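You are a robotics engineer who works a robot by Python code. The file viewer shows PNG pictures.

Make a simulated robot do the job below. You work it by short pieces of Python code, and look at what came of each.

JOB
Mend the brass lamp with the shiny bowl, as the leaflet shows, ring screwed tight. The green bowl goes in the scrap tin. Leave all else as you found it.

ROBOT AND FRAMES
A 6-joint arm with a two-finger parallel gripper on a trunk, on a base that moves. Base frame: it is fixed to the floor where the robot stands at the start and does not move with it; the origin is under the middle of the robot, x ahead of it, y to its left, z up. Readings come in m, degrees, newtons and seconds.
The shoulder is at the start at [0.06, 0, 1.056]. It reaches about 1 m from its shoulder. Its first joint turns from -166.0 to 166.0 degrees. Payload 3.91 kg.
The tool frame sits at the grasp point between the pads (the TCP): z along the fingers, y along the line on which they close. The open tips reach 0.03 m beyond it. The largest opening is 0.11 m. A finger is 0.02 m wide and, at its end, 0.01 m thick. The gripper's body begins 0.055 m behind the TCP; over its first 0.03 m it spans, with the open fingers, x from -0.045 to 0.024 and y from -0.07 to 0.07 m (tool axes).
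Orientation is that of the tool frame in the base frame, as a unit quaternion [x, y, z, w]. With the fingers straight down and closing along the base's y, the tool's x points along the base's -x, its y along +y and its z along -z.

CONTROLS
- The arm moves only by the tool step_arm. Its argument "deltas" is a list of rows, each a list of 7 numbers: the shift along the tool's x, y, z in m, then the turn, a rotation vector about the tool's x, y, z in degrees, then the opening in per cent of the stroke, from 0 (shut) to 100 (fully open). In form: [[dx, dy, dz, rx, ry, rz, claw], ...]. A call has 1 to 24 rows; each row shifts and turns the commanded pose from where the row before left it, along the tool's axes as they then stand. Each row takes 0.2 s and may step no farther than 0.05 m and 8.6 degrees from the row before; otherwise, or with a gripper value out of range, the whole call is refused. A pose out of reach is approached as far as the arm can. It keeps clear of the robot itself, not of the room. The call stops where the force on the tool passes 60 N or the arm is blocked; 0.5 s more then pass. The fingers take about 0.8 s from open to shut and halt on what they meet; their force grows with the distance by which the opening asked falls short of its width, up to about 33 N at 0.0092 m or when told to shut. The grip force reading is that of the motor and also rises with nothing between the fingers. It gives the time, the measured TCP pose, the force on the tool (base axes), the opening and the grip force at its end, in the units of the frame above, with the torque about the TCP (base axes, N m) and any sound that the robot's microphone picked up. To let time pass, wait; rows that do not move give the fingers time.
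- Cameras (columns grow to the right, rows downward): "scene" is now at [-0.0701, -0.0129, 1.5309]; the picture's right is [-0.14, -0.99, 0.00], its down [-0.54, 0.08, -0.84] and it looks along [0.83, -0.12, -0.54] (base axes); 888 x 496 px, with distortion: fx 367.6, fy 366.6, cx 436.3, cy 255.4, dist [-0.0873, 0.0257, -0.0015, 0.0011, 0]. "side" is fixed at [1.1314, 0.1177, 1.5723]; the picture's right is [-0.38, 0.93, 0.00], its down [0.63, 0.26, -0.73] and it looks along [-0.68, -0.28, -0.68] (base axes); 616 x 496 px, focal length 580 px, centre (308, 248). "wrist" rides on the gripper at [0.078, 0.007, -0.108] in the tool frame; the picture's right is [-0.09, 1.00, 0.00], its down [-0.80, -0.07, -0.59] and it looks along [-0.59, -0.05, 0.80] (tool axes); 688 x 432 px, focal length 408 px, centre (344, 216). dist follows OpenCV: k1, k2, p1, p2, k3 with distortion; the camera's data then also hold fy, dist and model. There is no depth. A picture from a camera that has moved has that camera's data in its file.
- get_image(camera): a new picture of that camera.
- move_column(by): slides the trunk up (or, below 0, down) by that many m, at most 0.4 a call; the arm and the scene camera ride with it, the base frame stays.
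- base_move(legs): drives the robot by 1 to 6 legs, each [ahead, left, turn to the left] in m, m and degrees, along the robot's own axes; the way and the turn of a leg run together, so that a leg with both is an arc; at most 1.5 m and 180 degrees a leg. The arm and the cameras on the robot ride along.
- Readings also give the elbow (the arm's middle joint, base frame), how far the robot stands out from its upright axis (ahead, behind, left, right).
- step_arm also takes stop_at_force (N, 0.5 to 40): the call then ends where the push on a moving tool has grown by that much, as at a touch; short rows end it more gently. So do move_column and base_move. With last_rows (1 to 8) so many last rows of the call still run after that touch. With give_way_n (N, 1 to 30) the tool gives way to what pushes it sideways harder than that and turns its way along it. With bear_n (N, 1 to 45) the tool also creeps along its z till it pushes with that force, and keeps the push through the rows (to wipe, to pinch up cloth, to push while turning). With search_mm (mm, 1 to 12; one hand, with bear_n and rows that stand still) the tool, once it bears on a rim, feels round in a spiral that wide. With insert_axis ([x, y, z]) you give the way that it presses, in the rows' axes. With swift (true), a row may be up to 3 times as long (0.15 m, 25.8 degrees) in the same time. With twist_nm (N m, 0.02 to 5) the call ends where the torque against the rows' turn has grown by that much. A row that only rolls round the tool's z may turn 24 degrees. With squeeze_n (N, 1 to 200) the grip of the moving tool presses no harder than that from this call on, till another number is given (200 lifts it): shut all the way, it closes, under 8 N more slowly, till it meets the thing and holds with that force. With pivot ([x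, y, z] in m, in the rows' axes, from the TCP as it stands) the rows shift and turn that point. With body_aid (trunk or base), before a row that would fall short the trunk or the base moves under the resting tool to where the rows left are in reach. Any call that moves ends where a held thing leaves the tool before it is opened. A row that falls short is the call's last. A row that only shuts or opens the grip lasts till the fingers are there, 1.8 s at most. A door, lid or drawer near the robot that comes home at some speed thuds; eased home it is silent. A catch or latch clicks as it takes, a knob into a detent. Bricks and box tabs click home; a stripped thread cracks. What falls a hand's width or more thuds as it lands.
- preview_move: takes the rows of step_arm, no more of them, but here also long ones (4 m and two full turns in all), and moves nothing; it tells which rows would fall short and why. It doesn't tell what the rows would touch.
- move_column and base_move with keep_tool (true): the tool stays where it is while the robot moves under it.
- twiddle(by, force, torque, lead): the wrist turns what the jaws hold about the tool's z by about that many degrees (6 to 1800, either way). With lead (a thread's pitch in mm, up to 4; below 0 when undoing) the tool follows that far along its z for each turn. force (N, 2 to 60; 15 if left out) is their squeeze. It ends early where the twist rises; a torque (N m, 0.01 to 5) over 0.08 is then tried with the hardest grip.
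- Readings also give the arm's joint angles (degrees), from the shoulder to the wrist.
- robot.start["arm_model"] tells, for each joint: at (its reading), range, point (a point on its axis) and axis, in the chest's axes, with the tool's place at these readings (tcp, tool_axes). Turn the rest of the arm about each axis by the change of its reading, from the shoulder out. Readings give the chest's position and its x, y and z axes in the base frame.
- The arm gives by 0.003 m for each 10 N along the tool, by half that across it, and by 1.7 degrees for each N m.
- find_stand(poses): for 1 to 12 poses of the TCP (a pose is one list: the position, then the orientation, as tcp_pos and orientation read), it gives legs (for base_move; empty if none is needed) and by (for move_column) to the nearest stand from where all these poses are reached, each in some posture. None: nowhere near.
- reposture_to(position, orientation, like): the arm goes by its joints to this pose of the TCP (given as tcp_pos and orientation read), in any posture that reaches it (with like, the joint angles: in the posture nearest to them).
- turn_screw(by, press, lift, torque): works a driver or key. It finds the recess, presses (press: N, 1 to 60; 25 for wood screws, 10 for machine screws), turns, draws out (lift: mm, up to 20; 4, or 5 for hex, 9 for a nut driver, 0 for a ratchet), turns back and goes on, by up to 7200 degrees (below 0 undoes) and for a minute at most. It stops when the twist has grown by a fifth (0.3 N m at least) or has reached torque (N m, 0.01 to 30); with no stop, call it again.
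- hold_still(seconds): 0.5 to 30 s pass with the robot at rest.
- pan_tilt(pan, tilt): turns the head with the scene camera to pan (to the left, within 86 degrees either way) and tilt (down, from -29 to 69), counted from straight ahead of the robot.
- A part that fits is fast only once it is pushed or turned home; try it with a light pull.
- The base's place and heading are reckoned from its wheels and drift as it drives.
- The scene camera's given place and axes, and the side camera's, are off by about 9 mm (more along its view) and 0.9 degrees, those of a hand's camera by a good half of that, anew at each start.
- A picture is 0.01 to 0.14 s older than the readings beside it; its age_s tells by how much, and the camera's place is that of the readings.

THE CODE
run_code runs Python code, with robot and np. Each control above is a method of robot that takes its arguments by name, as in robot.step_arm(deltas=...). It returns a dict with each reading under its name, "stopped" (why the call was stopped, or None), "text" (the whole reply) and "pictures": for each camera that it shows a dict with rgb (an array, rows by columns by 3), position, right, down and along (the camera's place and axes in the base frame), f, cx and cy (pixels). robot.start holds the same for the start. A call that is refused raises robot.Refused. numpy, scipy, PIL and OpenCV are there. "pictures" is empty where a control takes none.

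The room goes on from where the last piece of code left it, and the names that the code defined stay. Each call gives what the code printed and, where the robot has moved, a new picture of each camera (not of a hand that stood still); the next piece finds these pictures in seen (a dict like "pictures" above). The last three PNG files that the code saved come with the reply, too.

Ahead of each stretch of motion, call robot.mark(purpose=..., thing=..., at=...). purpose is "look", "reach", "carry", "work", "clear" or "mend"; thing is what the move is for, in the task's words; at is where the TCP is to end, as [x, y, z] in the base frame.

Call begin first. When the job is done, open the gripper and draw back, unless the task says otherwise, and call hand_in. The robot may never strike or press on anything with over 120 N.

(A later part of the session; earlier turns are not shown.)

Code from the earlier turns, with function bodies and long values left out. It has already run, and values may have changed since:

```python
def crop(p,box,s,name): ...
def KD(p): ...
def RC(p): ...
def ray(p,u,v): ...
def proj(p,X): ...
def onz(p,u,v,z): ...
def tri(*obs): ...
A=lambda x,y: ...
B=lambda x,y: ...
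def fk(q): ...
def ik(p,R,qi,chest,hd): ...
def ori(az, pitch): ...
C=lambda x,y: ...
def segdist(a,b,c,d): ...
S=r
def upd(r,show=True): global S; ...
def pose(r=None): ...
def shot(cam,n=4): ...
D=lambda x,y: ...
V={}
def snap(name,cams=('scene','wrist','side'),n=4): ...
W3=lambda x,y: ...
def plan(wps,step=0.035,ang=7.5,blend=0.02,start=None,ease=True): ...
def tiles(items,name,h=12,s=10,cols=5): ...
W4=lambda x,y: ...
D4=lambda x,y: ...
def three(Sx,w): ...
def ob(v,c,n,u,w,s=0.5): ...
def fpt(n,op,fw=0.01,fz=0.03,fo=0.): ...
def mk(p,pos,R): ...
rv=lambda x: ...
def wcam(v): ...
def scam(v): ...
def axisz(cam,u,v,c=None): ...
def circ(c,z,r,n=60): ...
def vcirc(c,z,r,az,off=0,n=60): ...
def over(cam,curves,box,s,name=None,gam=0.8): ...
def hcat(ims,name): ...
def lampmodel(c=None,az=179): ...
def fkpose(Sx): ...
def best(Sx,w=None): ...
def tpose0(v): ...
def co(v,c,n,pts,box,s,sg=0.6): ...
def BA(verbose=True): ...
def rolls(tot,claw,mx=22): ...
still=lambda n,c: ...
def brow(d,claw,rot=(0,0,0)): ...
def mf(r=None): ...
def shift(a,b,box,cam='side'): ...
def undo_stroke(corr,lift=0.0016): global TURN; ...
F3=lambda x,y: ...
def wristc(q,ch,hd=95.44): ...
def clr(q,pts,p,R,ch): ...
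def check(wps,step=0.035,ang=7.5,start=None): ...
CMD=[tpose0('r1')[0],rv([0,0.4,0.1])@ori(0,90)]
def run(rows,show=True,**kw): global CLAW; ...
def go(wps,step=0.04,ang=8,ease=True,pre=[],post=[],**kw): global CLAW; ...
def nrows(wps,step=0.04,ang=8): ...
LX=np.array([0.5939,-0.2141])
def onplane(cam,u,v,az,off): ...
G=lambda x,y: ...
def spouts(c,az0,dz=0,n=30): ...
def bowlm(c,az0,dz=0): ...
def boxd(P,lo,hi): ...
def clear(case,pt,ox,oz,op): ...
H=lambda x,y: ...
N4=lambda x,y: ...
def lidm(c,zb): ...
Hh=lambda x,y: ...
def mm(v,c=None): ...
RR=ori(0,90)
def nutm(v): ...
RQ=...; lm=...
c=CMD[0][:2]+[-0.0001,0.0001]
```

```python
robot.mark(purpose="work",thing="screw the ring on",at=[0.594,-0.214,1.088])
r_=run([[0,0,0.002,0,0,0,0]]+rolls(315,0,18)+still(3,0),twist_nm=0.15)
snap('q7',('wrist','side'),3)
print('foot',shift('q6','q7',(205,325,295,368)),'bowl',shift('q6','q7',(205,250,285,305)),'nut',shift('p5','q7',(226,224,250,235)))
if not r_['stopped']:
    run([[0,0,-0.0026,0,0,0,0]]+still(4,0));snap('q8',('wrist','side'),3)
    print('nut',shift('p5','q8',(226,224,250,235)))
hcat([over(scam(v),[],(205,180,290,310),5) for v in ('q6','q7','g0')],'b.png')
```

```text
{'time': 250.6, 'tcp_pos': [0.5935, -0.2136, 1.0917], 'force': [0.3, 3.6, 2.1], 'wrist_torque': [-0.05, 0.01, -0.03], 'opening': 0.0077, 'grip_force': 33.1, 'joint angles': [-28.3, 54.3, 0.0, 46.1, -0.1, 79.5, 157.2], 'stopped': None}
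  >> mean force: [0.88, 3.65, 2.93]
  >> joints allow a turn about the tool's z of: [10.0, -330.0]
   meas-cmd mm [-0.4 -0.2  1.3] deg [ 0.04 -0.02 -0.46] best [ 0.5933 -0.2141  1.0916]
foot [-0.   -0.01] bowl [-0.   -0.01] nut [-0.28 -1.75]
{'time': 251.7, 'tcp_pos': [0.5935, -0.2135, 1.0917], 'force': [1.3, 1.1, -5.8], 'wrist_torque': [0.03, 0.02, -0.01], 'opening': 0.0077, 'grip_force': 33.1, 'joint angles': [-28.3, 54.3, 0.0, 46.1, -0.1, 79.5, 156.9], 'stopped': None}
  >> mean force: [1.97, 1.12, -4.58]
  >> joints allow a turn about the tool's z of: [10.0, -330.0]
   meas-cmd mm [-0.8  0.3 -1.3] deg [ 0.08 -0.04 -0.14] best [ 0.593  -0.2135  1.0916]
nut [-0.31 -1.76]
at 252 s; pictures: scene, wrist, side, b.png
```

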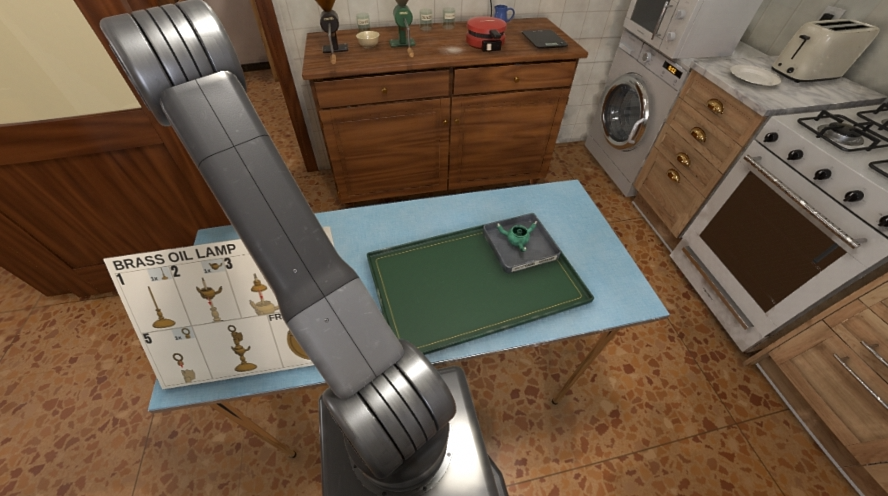

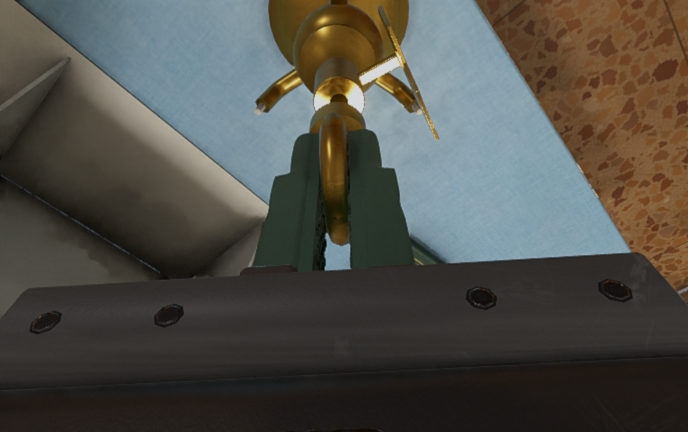

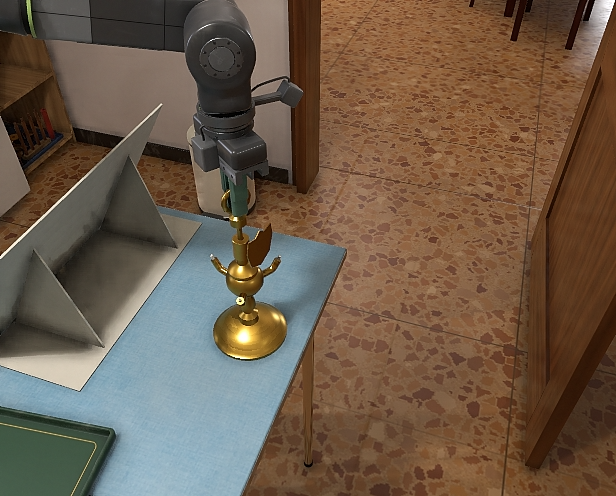

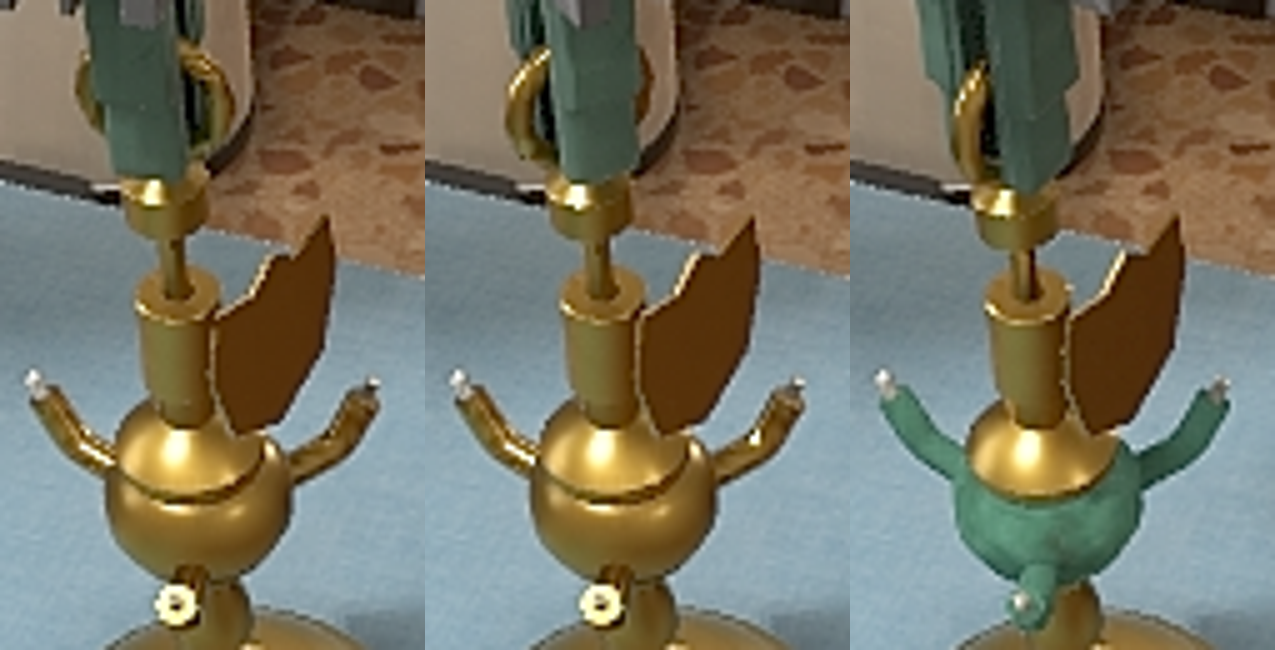

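```python
ON=315
def regrip(corr):
    r1=brow(corr,58);r1[5]=-8
    run(still(1,58)+[r1]+[[0,0,0,0,0,-a,58] for a in [23]*7+[11]]+still(1,0),False)
    print('grip',S['opening'],S['force'],S['stopped'])
    return not S['stopped'] and 0.005<S['opening']<0.011
def on_stroke(corr):
    global ON
    if not regrip(corr): return False
    j0=S['joint angles'][6]
    run([[0,0,0.0005,0,0,8,0]]+[[0,0,0,0,0,a,0] for a in [23]*7+[11]]+still(2,0),twist_nm=0.15)
    ON+=round(S['joint angles'][6]-j0);v='o%d'%ON;snap(v,('wrist','side'),3)
    print(ON,'foot',shift('q6',v,(205,325,295,368)),'shield',shift('q6',v,(252,225,276,268)),'nut',shift('p5',v,(226,224,250,235)),'ring in hand',shift('q7',v,(325,200,352,250),'wrist'))
    return not S['stopped']
corr=[0.0003,0.0002,-0.0013]
for i in range(5):
    if not on_stroke(corr): break
    f=mf();corr=[np.clip(f[0]*0.00006,-.0002,.0002),np.clip(f[1]*0.00004,-.0002,.0002),0]
```

```text
grip 0.0074 [0.7, -1.1, 0.5] None
{'time': 259.0, 'tcp_pos': [0.593, -0.2131, 1.0915], 'force': [-1.0, 1.4, 0.3], 'wrist_torque': [0.04, 0.03, -0.01], 'opening': 0.0074, 'grip_force': 33.0, 'joint angles': [-28.2, 54.4, 0.0, 45.9, 0.0, 79.7, 156.8], 'stopped': None}
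  >> mean force: [-1.81, 1.46, -0.09]
  >> joints allow a turn about the tool's z of: [10.0, -320.0]
   meas-cmd mm [-0.9  0.1  0.1] deg [-0.05 -0.08 -0.13] best [ 0.5931 -0.2136  1.0913]
495 foot [-0.01 -0.02] shield [ 0.17 -0.27] nut [-0.11 -1.52] ring in hand [0.03 0.61]
grip 0.0076 [1.4, 0.1, 0.7] None
{'time': 265.9, 'tcp_pos': [0.5922, -0.213, 1.0906], 'force': [-1.9, 2.4, 0.4], 'wrist_torque': [0.01, -0.03, 0.03], 'opening': 0.0077, 'grip_force': 33.0, 'joint angles': [-28.2, 54.5, 0.0, 46.0, 0.0, 79.6, 156.8], 'stopped': None}
  >> mean force: [-2.2, 1.77, 0.18]
  >> joints allow a turn about the tool's z of: [10.0, -330.0]
   meas-cmd mm [-1.2 -0.1 -0.7] deg [-0.16 -0.14 -0.15] best [ 0.5928 -0.2137  1.0899]
675 foot [-0.01 -0.02] shield [ 0.1  -0.19] nut [-0.09 -0.99] ring in hand [0.01 0.87]
grip 0.0077 [0.6, 2.0, -0.2] None
{'time': 272.4, 'tcp_pos': [0.5938, -0.213, 1.0902], 'force': [0.6, 0.9, -0.8], 'wrist_torque': [0.0, 0.03, -0.05], 'opening': 0.0079, 'grip_force': 33.3, 'joint angles': [-28.2, 54.4, 0.0, 46.1, 0.0, 79.3, 156.8], 'stopped': None}
  >> mean force: [-0.61, 0.92, 0.22]
  >> joints allow a turn about the tool's z of: [10.0, -330.0]
   meas-cmd mm [-0.2  0.  -0. ] deg [ 0.13  0.08 -0.13] best [ 0.5936 -0.2135  1.0901]
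855 foot [-0.01 -0.02] shield [ 0.17 -0.2 ] nut [-0.21 -0.91] ring in hand [0.01 0.68]
grip 0.0079 [0.7, 0.7, 1.0] None
{'time': 279.1, 'tcp_pos': [0.5934, -0.214, 1.0902], 'force': [1.1, -0.7, -0.3], 'wrist_torque': [0.01, 0.04, 0.0], 'opening': 0.0079, 'grip_force': 33.1, 'joint angles': [-28.2, 54.5, 0.0, 46.1, 0.0, 79.4, 156.7], 'stopped': None}
  >> mean force: [1.42, -0.68, -0.02]
  >> joints allow a turn about the tool's z of: [10.0, -330.0]
   meas-cmd mm [-0.2 -0.7 -0. ] deg [-0.04 -0.06 -0.08] best [ 0.5936 -0.2142  1.0896]
1035 foot [-0.02  0.  ] shield [ 0.14 -0.2 ] nut [-0.17 -0.62] ring in hand [-0.02 -0.23]
grip 0.0076 [0.0, 0.5, -0.1] None
{'time': 285.8, 'tcp_pos': [0.593, -0.2138, 1.09], 'force': [1.0, 1.0, -0.1], 'wrist_torque': [0.04, 0.01, -0.03], 'opening': 0.0078, 'grip_force': 32.5, 'joint angles': [-28.2, 54.5, 0.0, 46.2, 0.1, 79.1, 156.9], 'stopped': None}
  >> mean force: [1.39, 0.09, 0.23]
  >> joints allow a turn about the tool's z of: [10.0, -330.0]
   meas-cmd mm [-0.7 -0.5 -0. ] deg [-0.01  0.16 -0.26] best [ 0.5931 -0.214   1.0891]
1215 foot [-0.03 -0.03] shield [ 0.21 -0.23] nut [-0.21 -0.72] ring in hand [-0.02  0.18]
at 286 s; pictures: scene, wrist, side
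```

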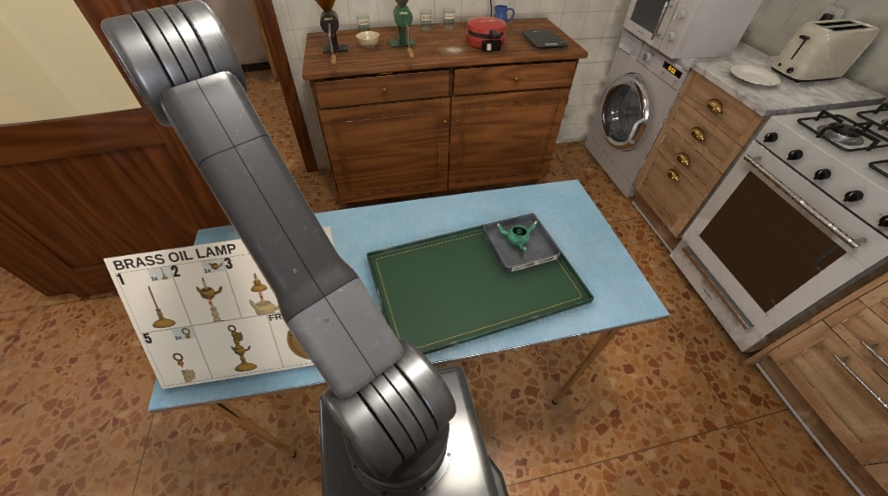

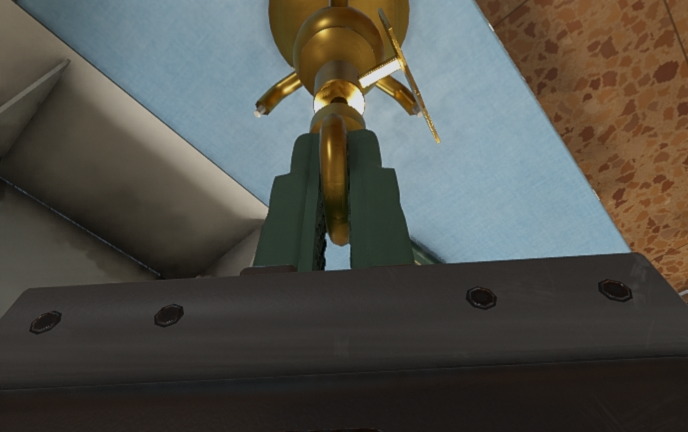

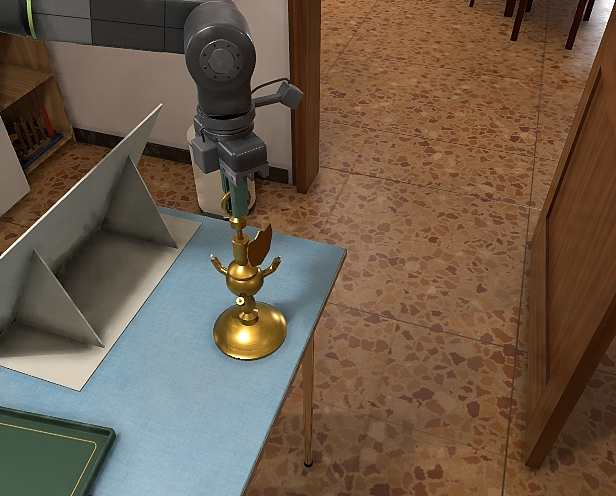

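```python
def slow_stroke(corr,a,tw=0.15):
    global ON
    if not regrip(corr): return False
    j0=S['joint angles'][6];n=int(round(180/a))
    rows=[[0,0,0.0005,0,0,min(a,8),0]]+[[0,0,0,0,0,(180-min(a,8))/(n-1),0]]*(n-1)
    run(rows,twist_nm=tw)
    ON+=round(S['joint angles'][6]-j0);v='o%d'%ON;snap(v,('wrist','side'),3)
    print(ON,'foot',shift('q6',v,(205,325,295,368)),'shield',shift('q6',v,(252,225,276,268)),'spout',shift('q6',v,(232,292,248,308)),'nut',shift('p5',v,(226,224,250,235)))
    return not S['stopped']
if slow_stroke([0.0001,0,0],12): slow_stroke([0,0,0],7.5)
hcat([over(scam(v),[],(205,180,290,310),6) for v in ('o%d'%ON,'g0')],'b.png')
```

```text
grip 0.0075 [0.3, -0.3, -0.1] None
{'time': 293.5, 'tcp_pos': [0.5933, -0.2134, 1.0885], 'force': [-2.7, 1.2, 0.4], 'wrist_torque': [0.0, 0.05, 0.03], 'opening': 0.0075, 'grip_force': 33.2, 'joint angles': [-28.2, 54.4, 0.0, 46.3, 0.1, 78.9, 156.8], 'stopped': None}
  >> joints allow a turn about the tool's z of: [10.0, -330.0]
   meas-cmd mm [-1.  -0.1 -0.1] deg [ 0.14  0.24 -0.21] best [ 0.593  -0.2137  1.0885]
1395 foot [-0.02 -0.03] shield [ 0.15 -0.28] spout [-0.02 -0.01] nut [ 0.11 -0.25]
grip 0.0075 [-0.2, 0.9, 0.5] None
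{'time': 299.7, 'tcp_pos': [0.5938, -0.2146, 1.0891], 'force': [1.3, 0.6, 0.1], 'wrist_torque': [0.01, 0.02, -0.13], 'opening': 0.0075, 'grip_force': 33.1, 'joint angles': [-28.2, 54.6, 0.0, 46.1, 0.0, 79.5, 14.3], 'stopped': 'stopped in row 6: the torque grew by the amount asked; the commanded pose is now the measured one'}
  >> joints allow a turn about the tool's z of: [150.0, -180.0]
  >> stopped in row 6: the torque grew by the amount asked; the commanded pose is now the measured one
   meas-cmd mm [-0.  -1.2  0.3] deg [ -0.23   0.29 142.36] best [ 0.5939 -0.2147  1.0885]
1433 foot [-0.01 -0.01] shield [ 0.11 -0.14] spout [-0.01 -0.02] nut [-0.21 -0.46]
at 300 s; pictures: scene, wrist, side, b.png
```

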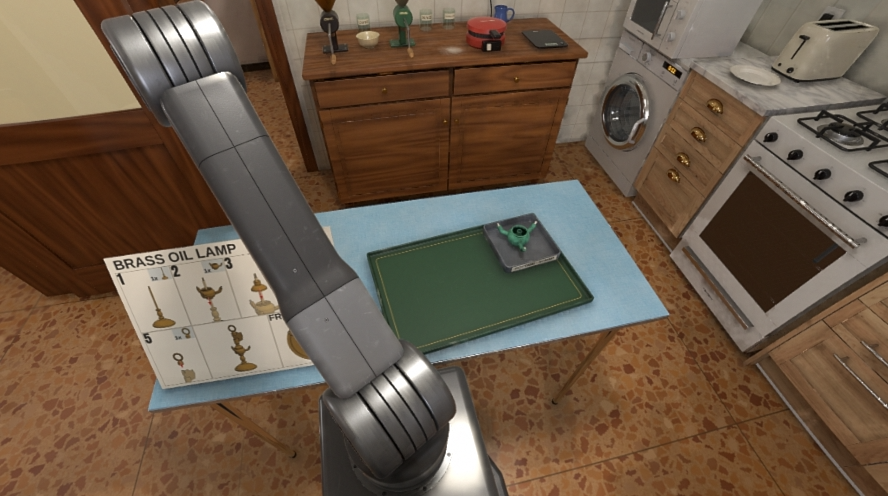

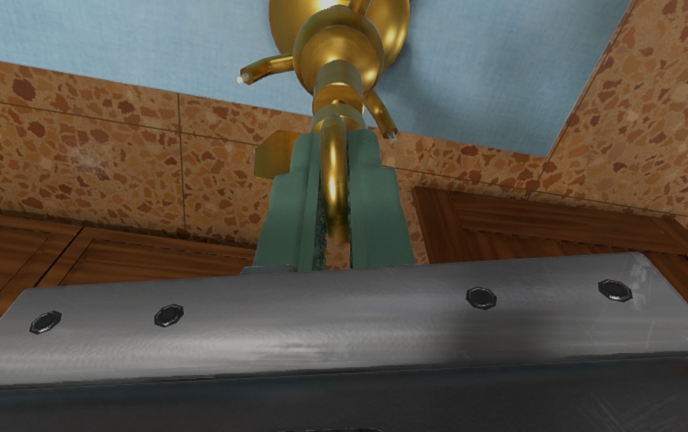

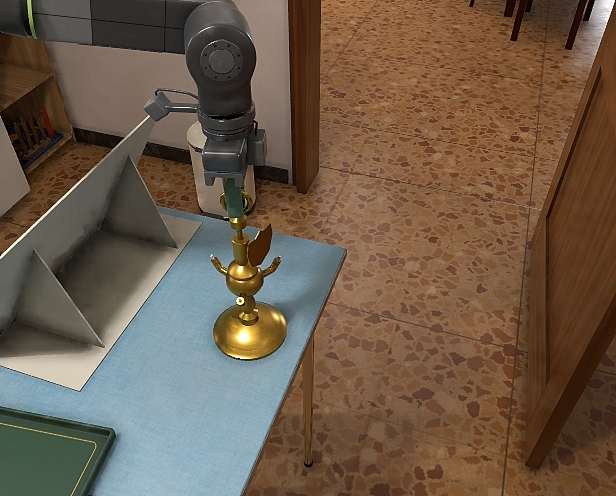

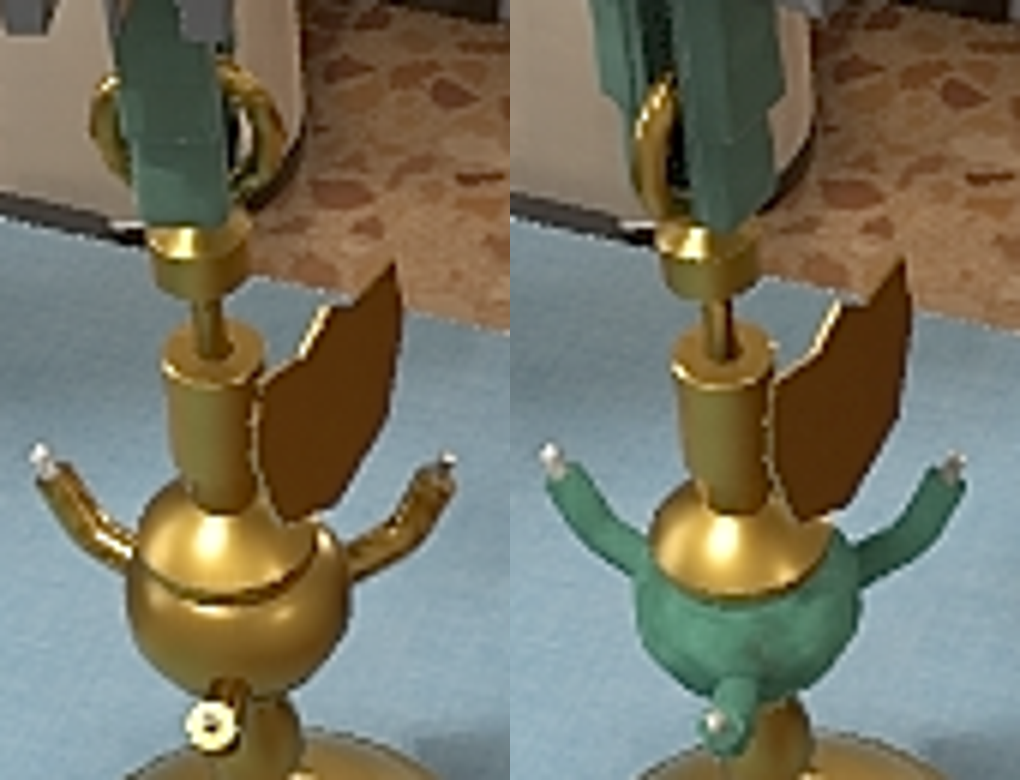

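```python
CMD[:]=list(tpose0('o1433'))
def snug(a,tw=0.7):
    global ON
    j0=S['joint angles'][6]
    run([[0,0,0,0,0,2,0]]*int(a/2)+still(2,0),twist_nm=tw)
    if S['stopped']: CMD[:]=list(best(S))
    ON+=round(S['joint angles'][6]-j0);v='o%d'%ON;snap(v,('wrist','side'),3)
    print(ON,'foot',shift('o1433',v,(205,325,295,368)),'shield',shift('o1433',v,(252,225,276,268)),'spout',shift('o1433',v,(232,292,248,308)),'nut',shift('p5',v,(226,224,250,235)),'ring in hand',shift('o1433',v,(325,200,352,250),'wrist'))
snug(10)
```

```text
{'time': 301.1, 'tcp_pos': [0.5937, -0.2146, 1.0891], 'force': [0.7, 0.0, -0.5], 'wrist_torque': [0.04, 0.04, 0.15], 'opening': 0.0075, 'grip_force': 33.1, 'joint angles': [-28.2, 54.6, 0.0, 46.1, 0.0, 79.5, 23.6], 'stopped': None}
  >> mean force: [1.3, 0.12, -0.23]
  >> joints allow a turn about the tool's z of: [140.0, -190.0]
   meas-cmd mm [-0.2  0.2 -0.3] deg [0.04 0.01 0.65] best [ 0.5939 -0.2147  1.0884]
1442 foot [-0. -0.] shield [-0.01 -0.02] spout [ 0.   -0.01] nut [-0.19 -0.42] ring in hand [ 0.12 -4.01]
at 301 s; pictures: scene, wrist, side
```

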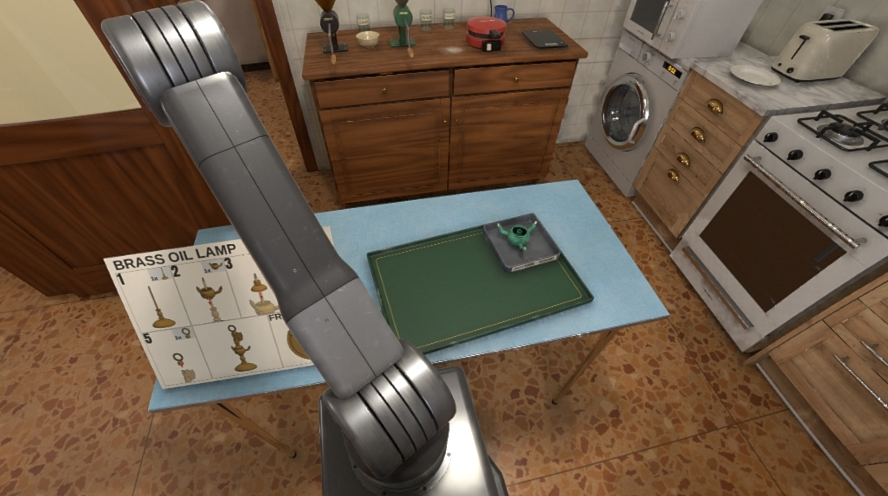

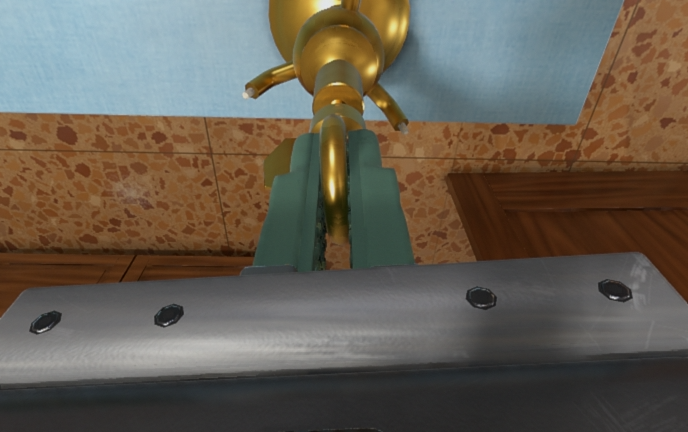

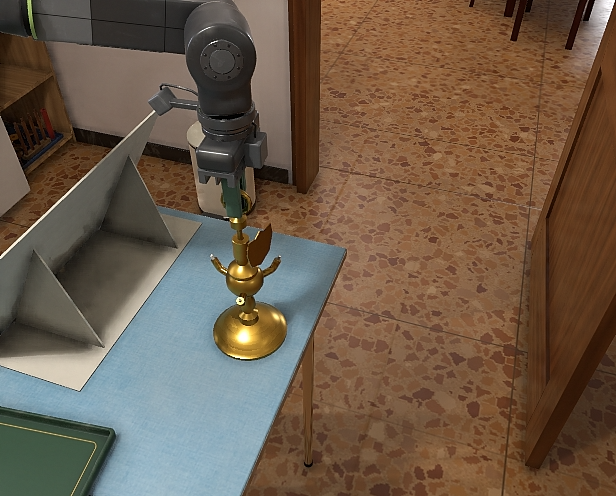

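```python
snug(16)
```

```text
{'time': 304.8, 'tcp_pos': [0.5938, -0.2147, 1.0892], 'force': [0.5, 0.2, -0.9], 'wrist_torque': [0.06, 0.02, 0.66], 'opening': 0.008, 'grip_force': 32.8, 'joint angles': [-28.2, 54.6, 0.0, 45.9, 0.2, 79.7, 39.0], 'stopped': None}
  >> mean force: [0.92, -0.1, -0.17]
  >> joints allow a turn about the tool's z of: [130.0, -210.0]
   meas-cmd mm [-0.6  0.1  0.2] deg [-0.13  0.15  1.26] best [ 0.5936 -0.2148  1.089 ]
1457 foot [-0.19  0.09] shield [-0.28  0.84] spout [-8.23 -1.02] nut [-0.29 -0.36] ring in hand [ 0.45 -5.62]
at 305 s; pictures: scene, wrist, side
```

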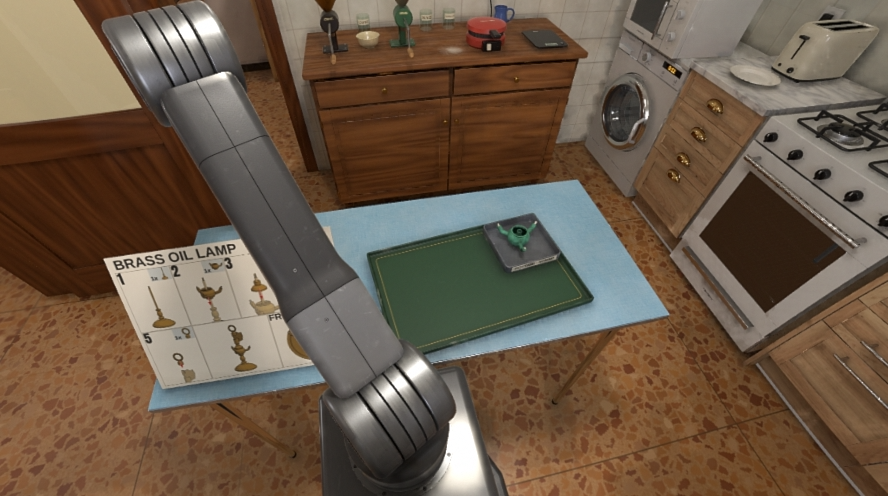

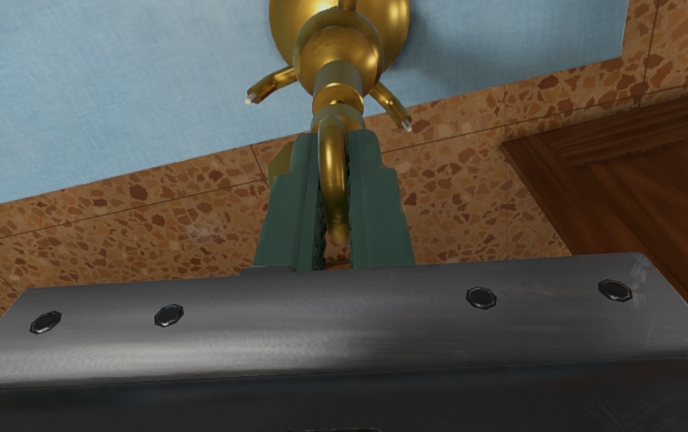

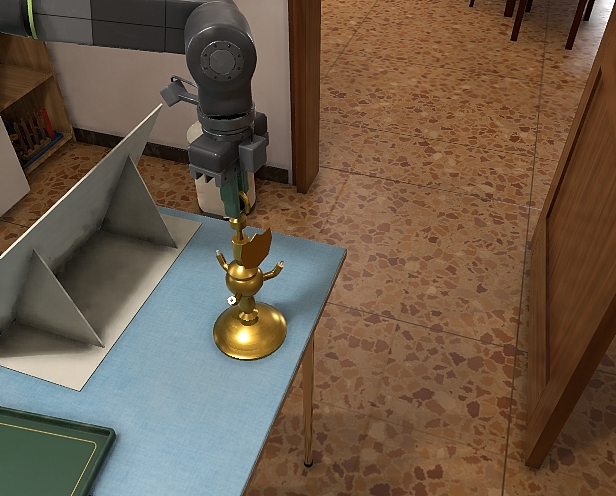

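```python
p,R=CMD[0].copy(),CMD[1].copy()
robot.mark(purpose="clear",thing="the ring",at=[0.66,-0.32,1.24])
go([(p+[0,0,0.075],R,50,0.025),([0.66,-0.32,1.24],R,100,0.035)],pre=still(1,35))
snap('end',n=5)
cs=scam('end')
hcat([over(cs,[],(200,180,300,368),5.5),over(scam('p3'),[],(200,180,300,368),5.5)],'a.png')
crop(V['end']['scene'],(430,195,610,330),6,'b.png')
for n,b in dict(leaflet=(40,260,170,395),tray=(0,405,125,470),foot=(205,335,295,368)).items(): print(n,shift('p3','end',b))
print('nut vs start',shift('p3','end',(226,220,250,235)))
d=onz(cs,230.7,299.5,0.9455)[:2]-LX;print('spout az',np.degrees(np.arctan2(d[1],d[0])))
```

```text
rows 11
{'time': 307.9, 'tcp_pos': [0.6603, -0.3209, 1.2393], 'force': [-0.4, 0.6, 0.6], 'wrist_torque': [-0.04, 0.03, -0.03], 'opening': 0.1099, 'grip_force': 0.1, 'joint angles': [-28.6, 31.7, 0.0, 61.1, 0.0, 87.2, 40.5], 'stopped': None}
  >> joints allow a turn about the tool's z of: [130.0, -210.0]
   meas-cmd mm [ 0.3 -1.2 -0.3] deg [ 0.22 -0.01  0.17] best [ 0.6603 -0.3212  1.2397]
leaflet [0.03 0.06]
tray [ 0.01 -0.  ]
foot [-0.51 -0.04]
nut vs start [-0.06 -0.02]
spout az 10.860257212808078
at 308 s; pictures: scene, wrist, side, a.png, b.png
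```

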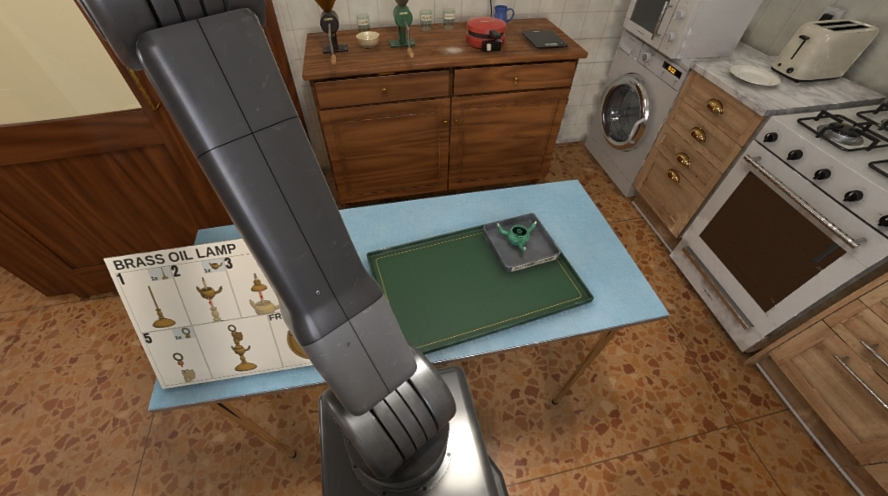

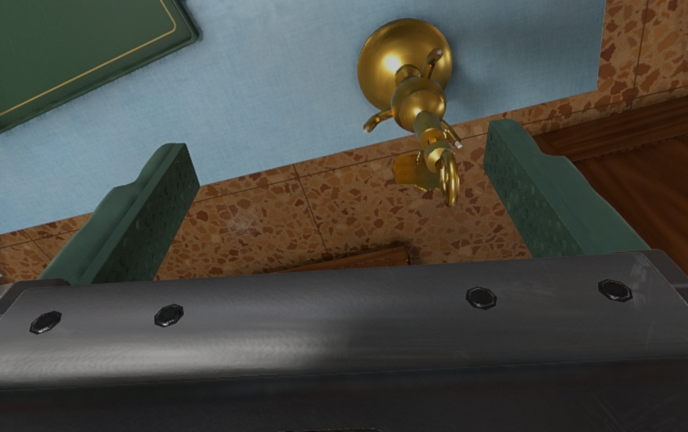

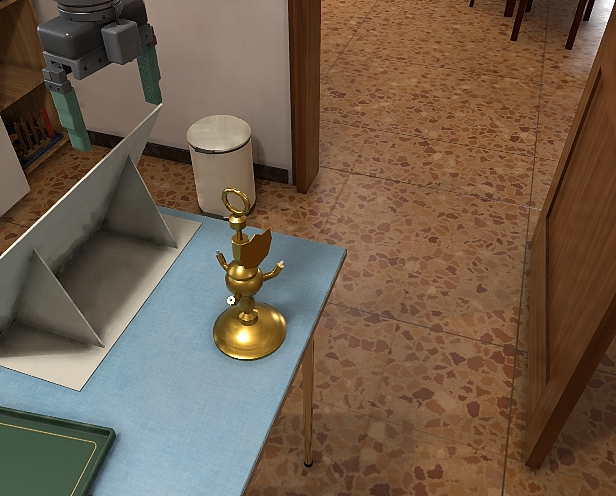

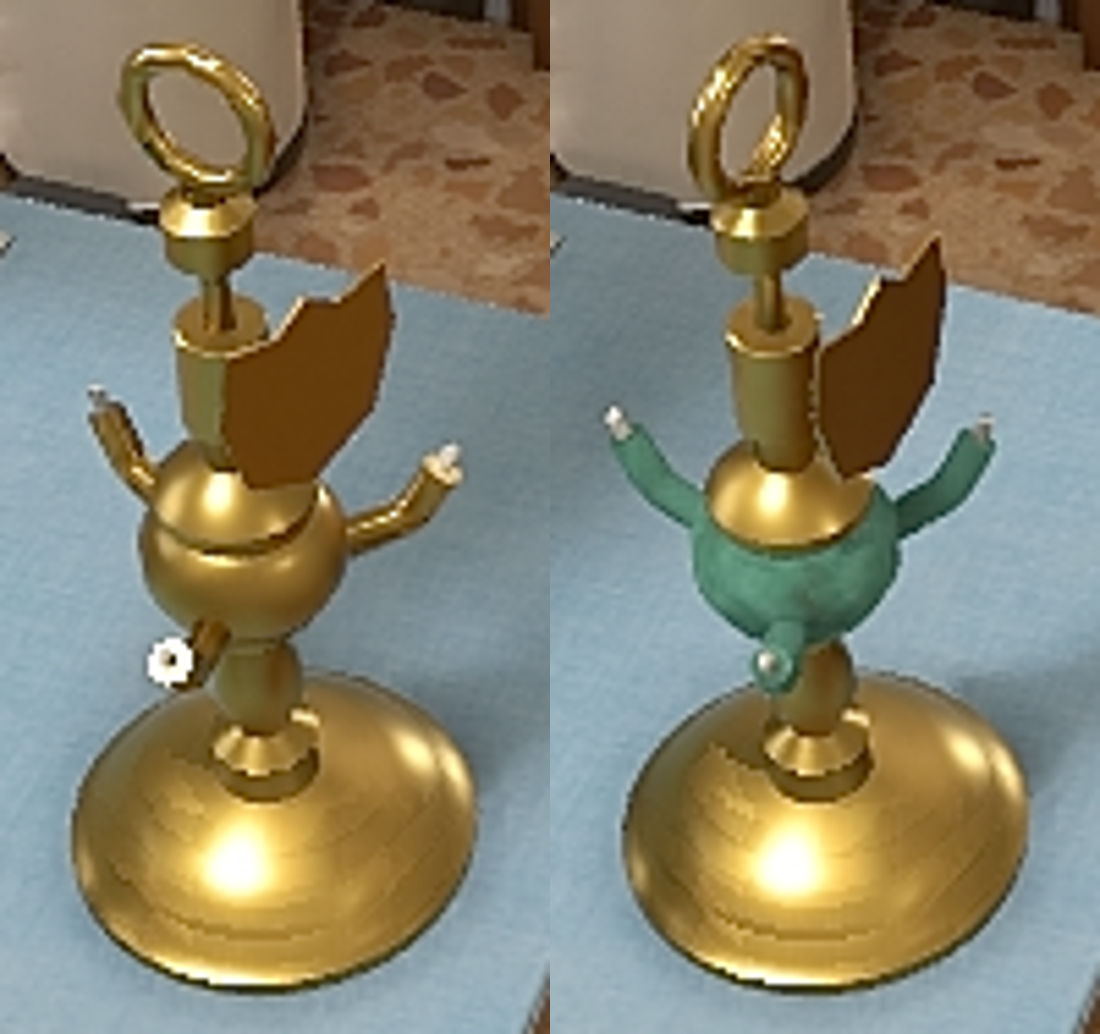

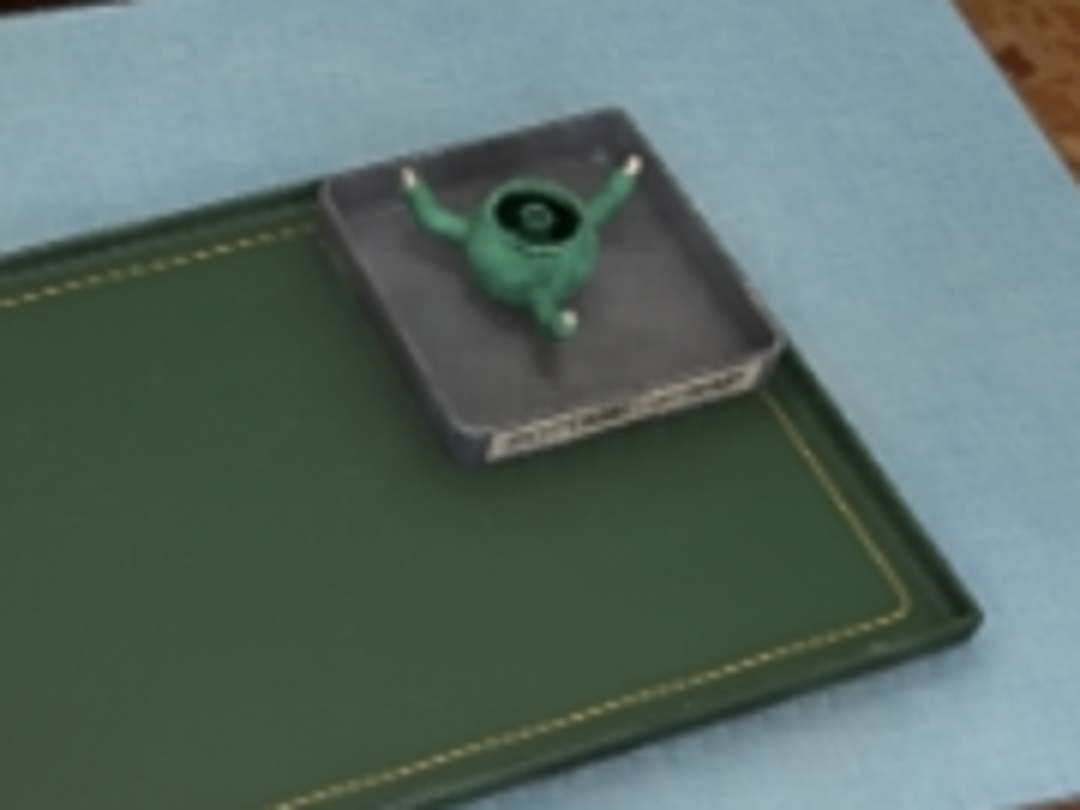

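```python
E=lambda x,y:(200+x/5.5-.5,180+y/5.5-.5)
az=lambda P:round(float(np.degrees(np.arctan2(*(P[:2]-LX)[::-1]))),1)
print('spouts',[az(onz(cs,*E(*p),0.9455)) for p in ((163,657),(451,453),(96,394))])
a=onz(cs,*E(383,263),1.036);b=onz(cs,*E(224,357),1.036);print('plate',az((a+b)/2),np.degrees(np.arctan2(*(b-a)[1::-1]))+90)
```

```text
spouts [8.5, 128.8, -109.5]
plate 69.1 66.0547854184257
at 308 s; pictures: none, as the robot has not moved
```

Request:
hand_in()

```text
Handed in.
```

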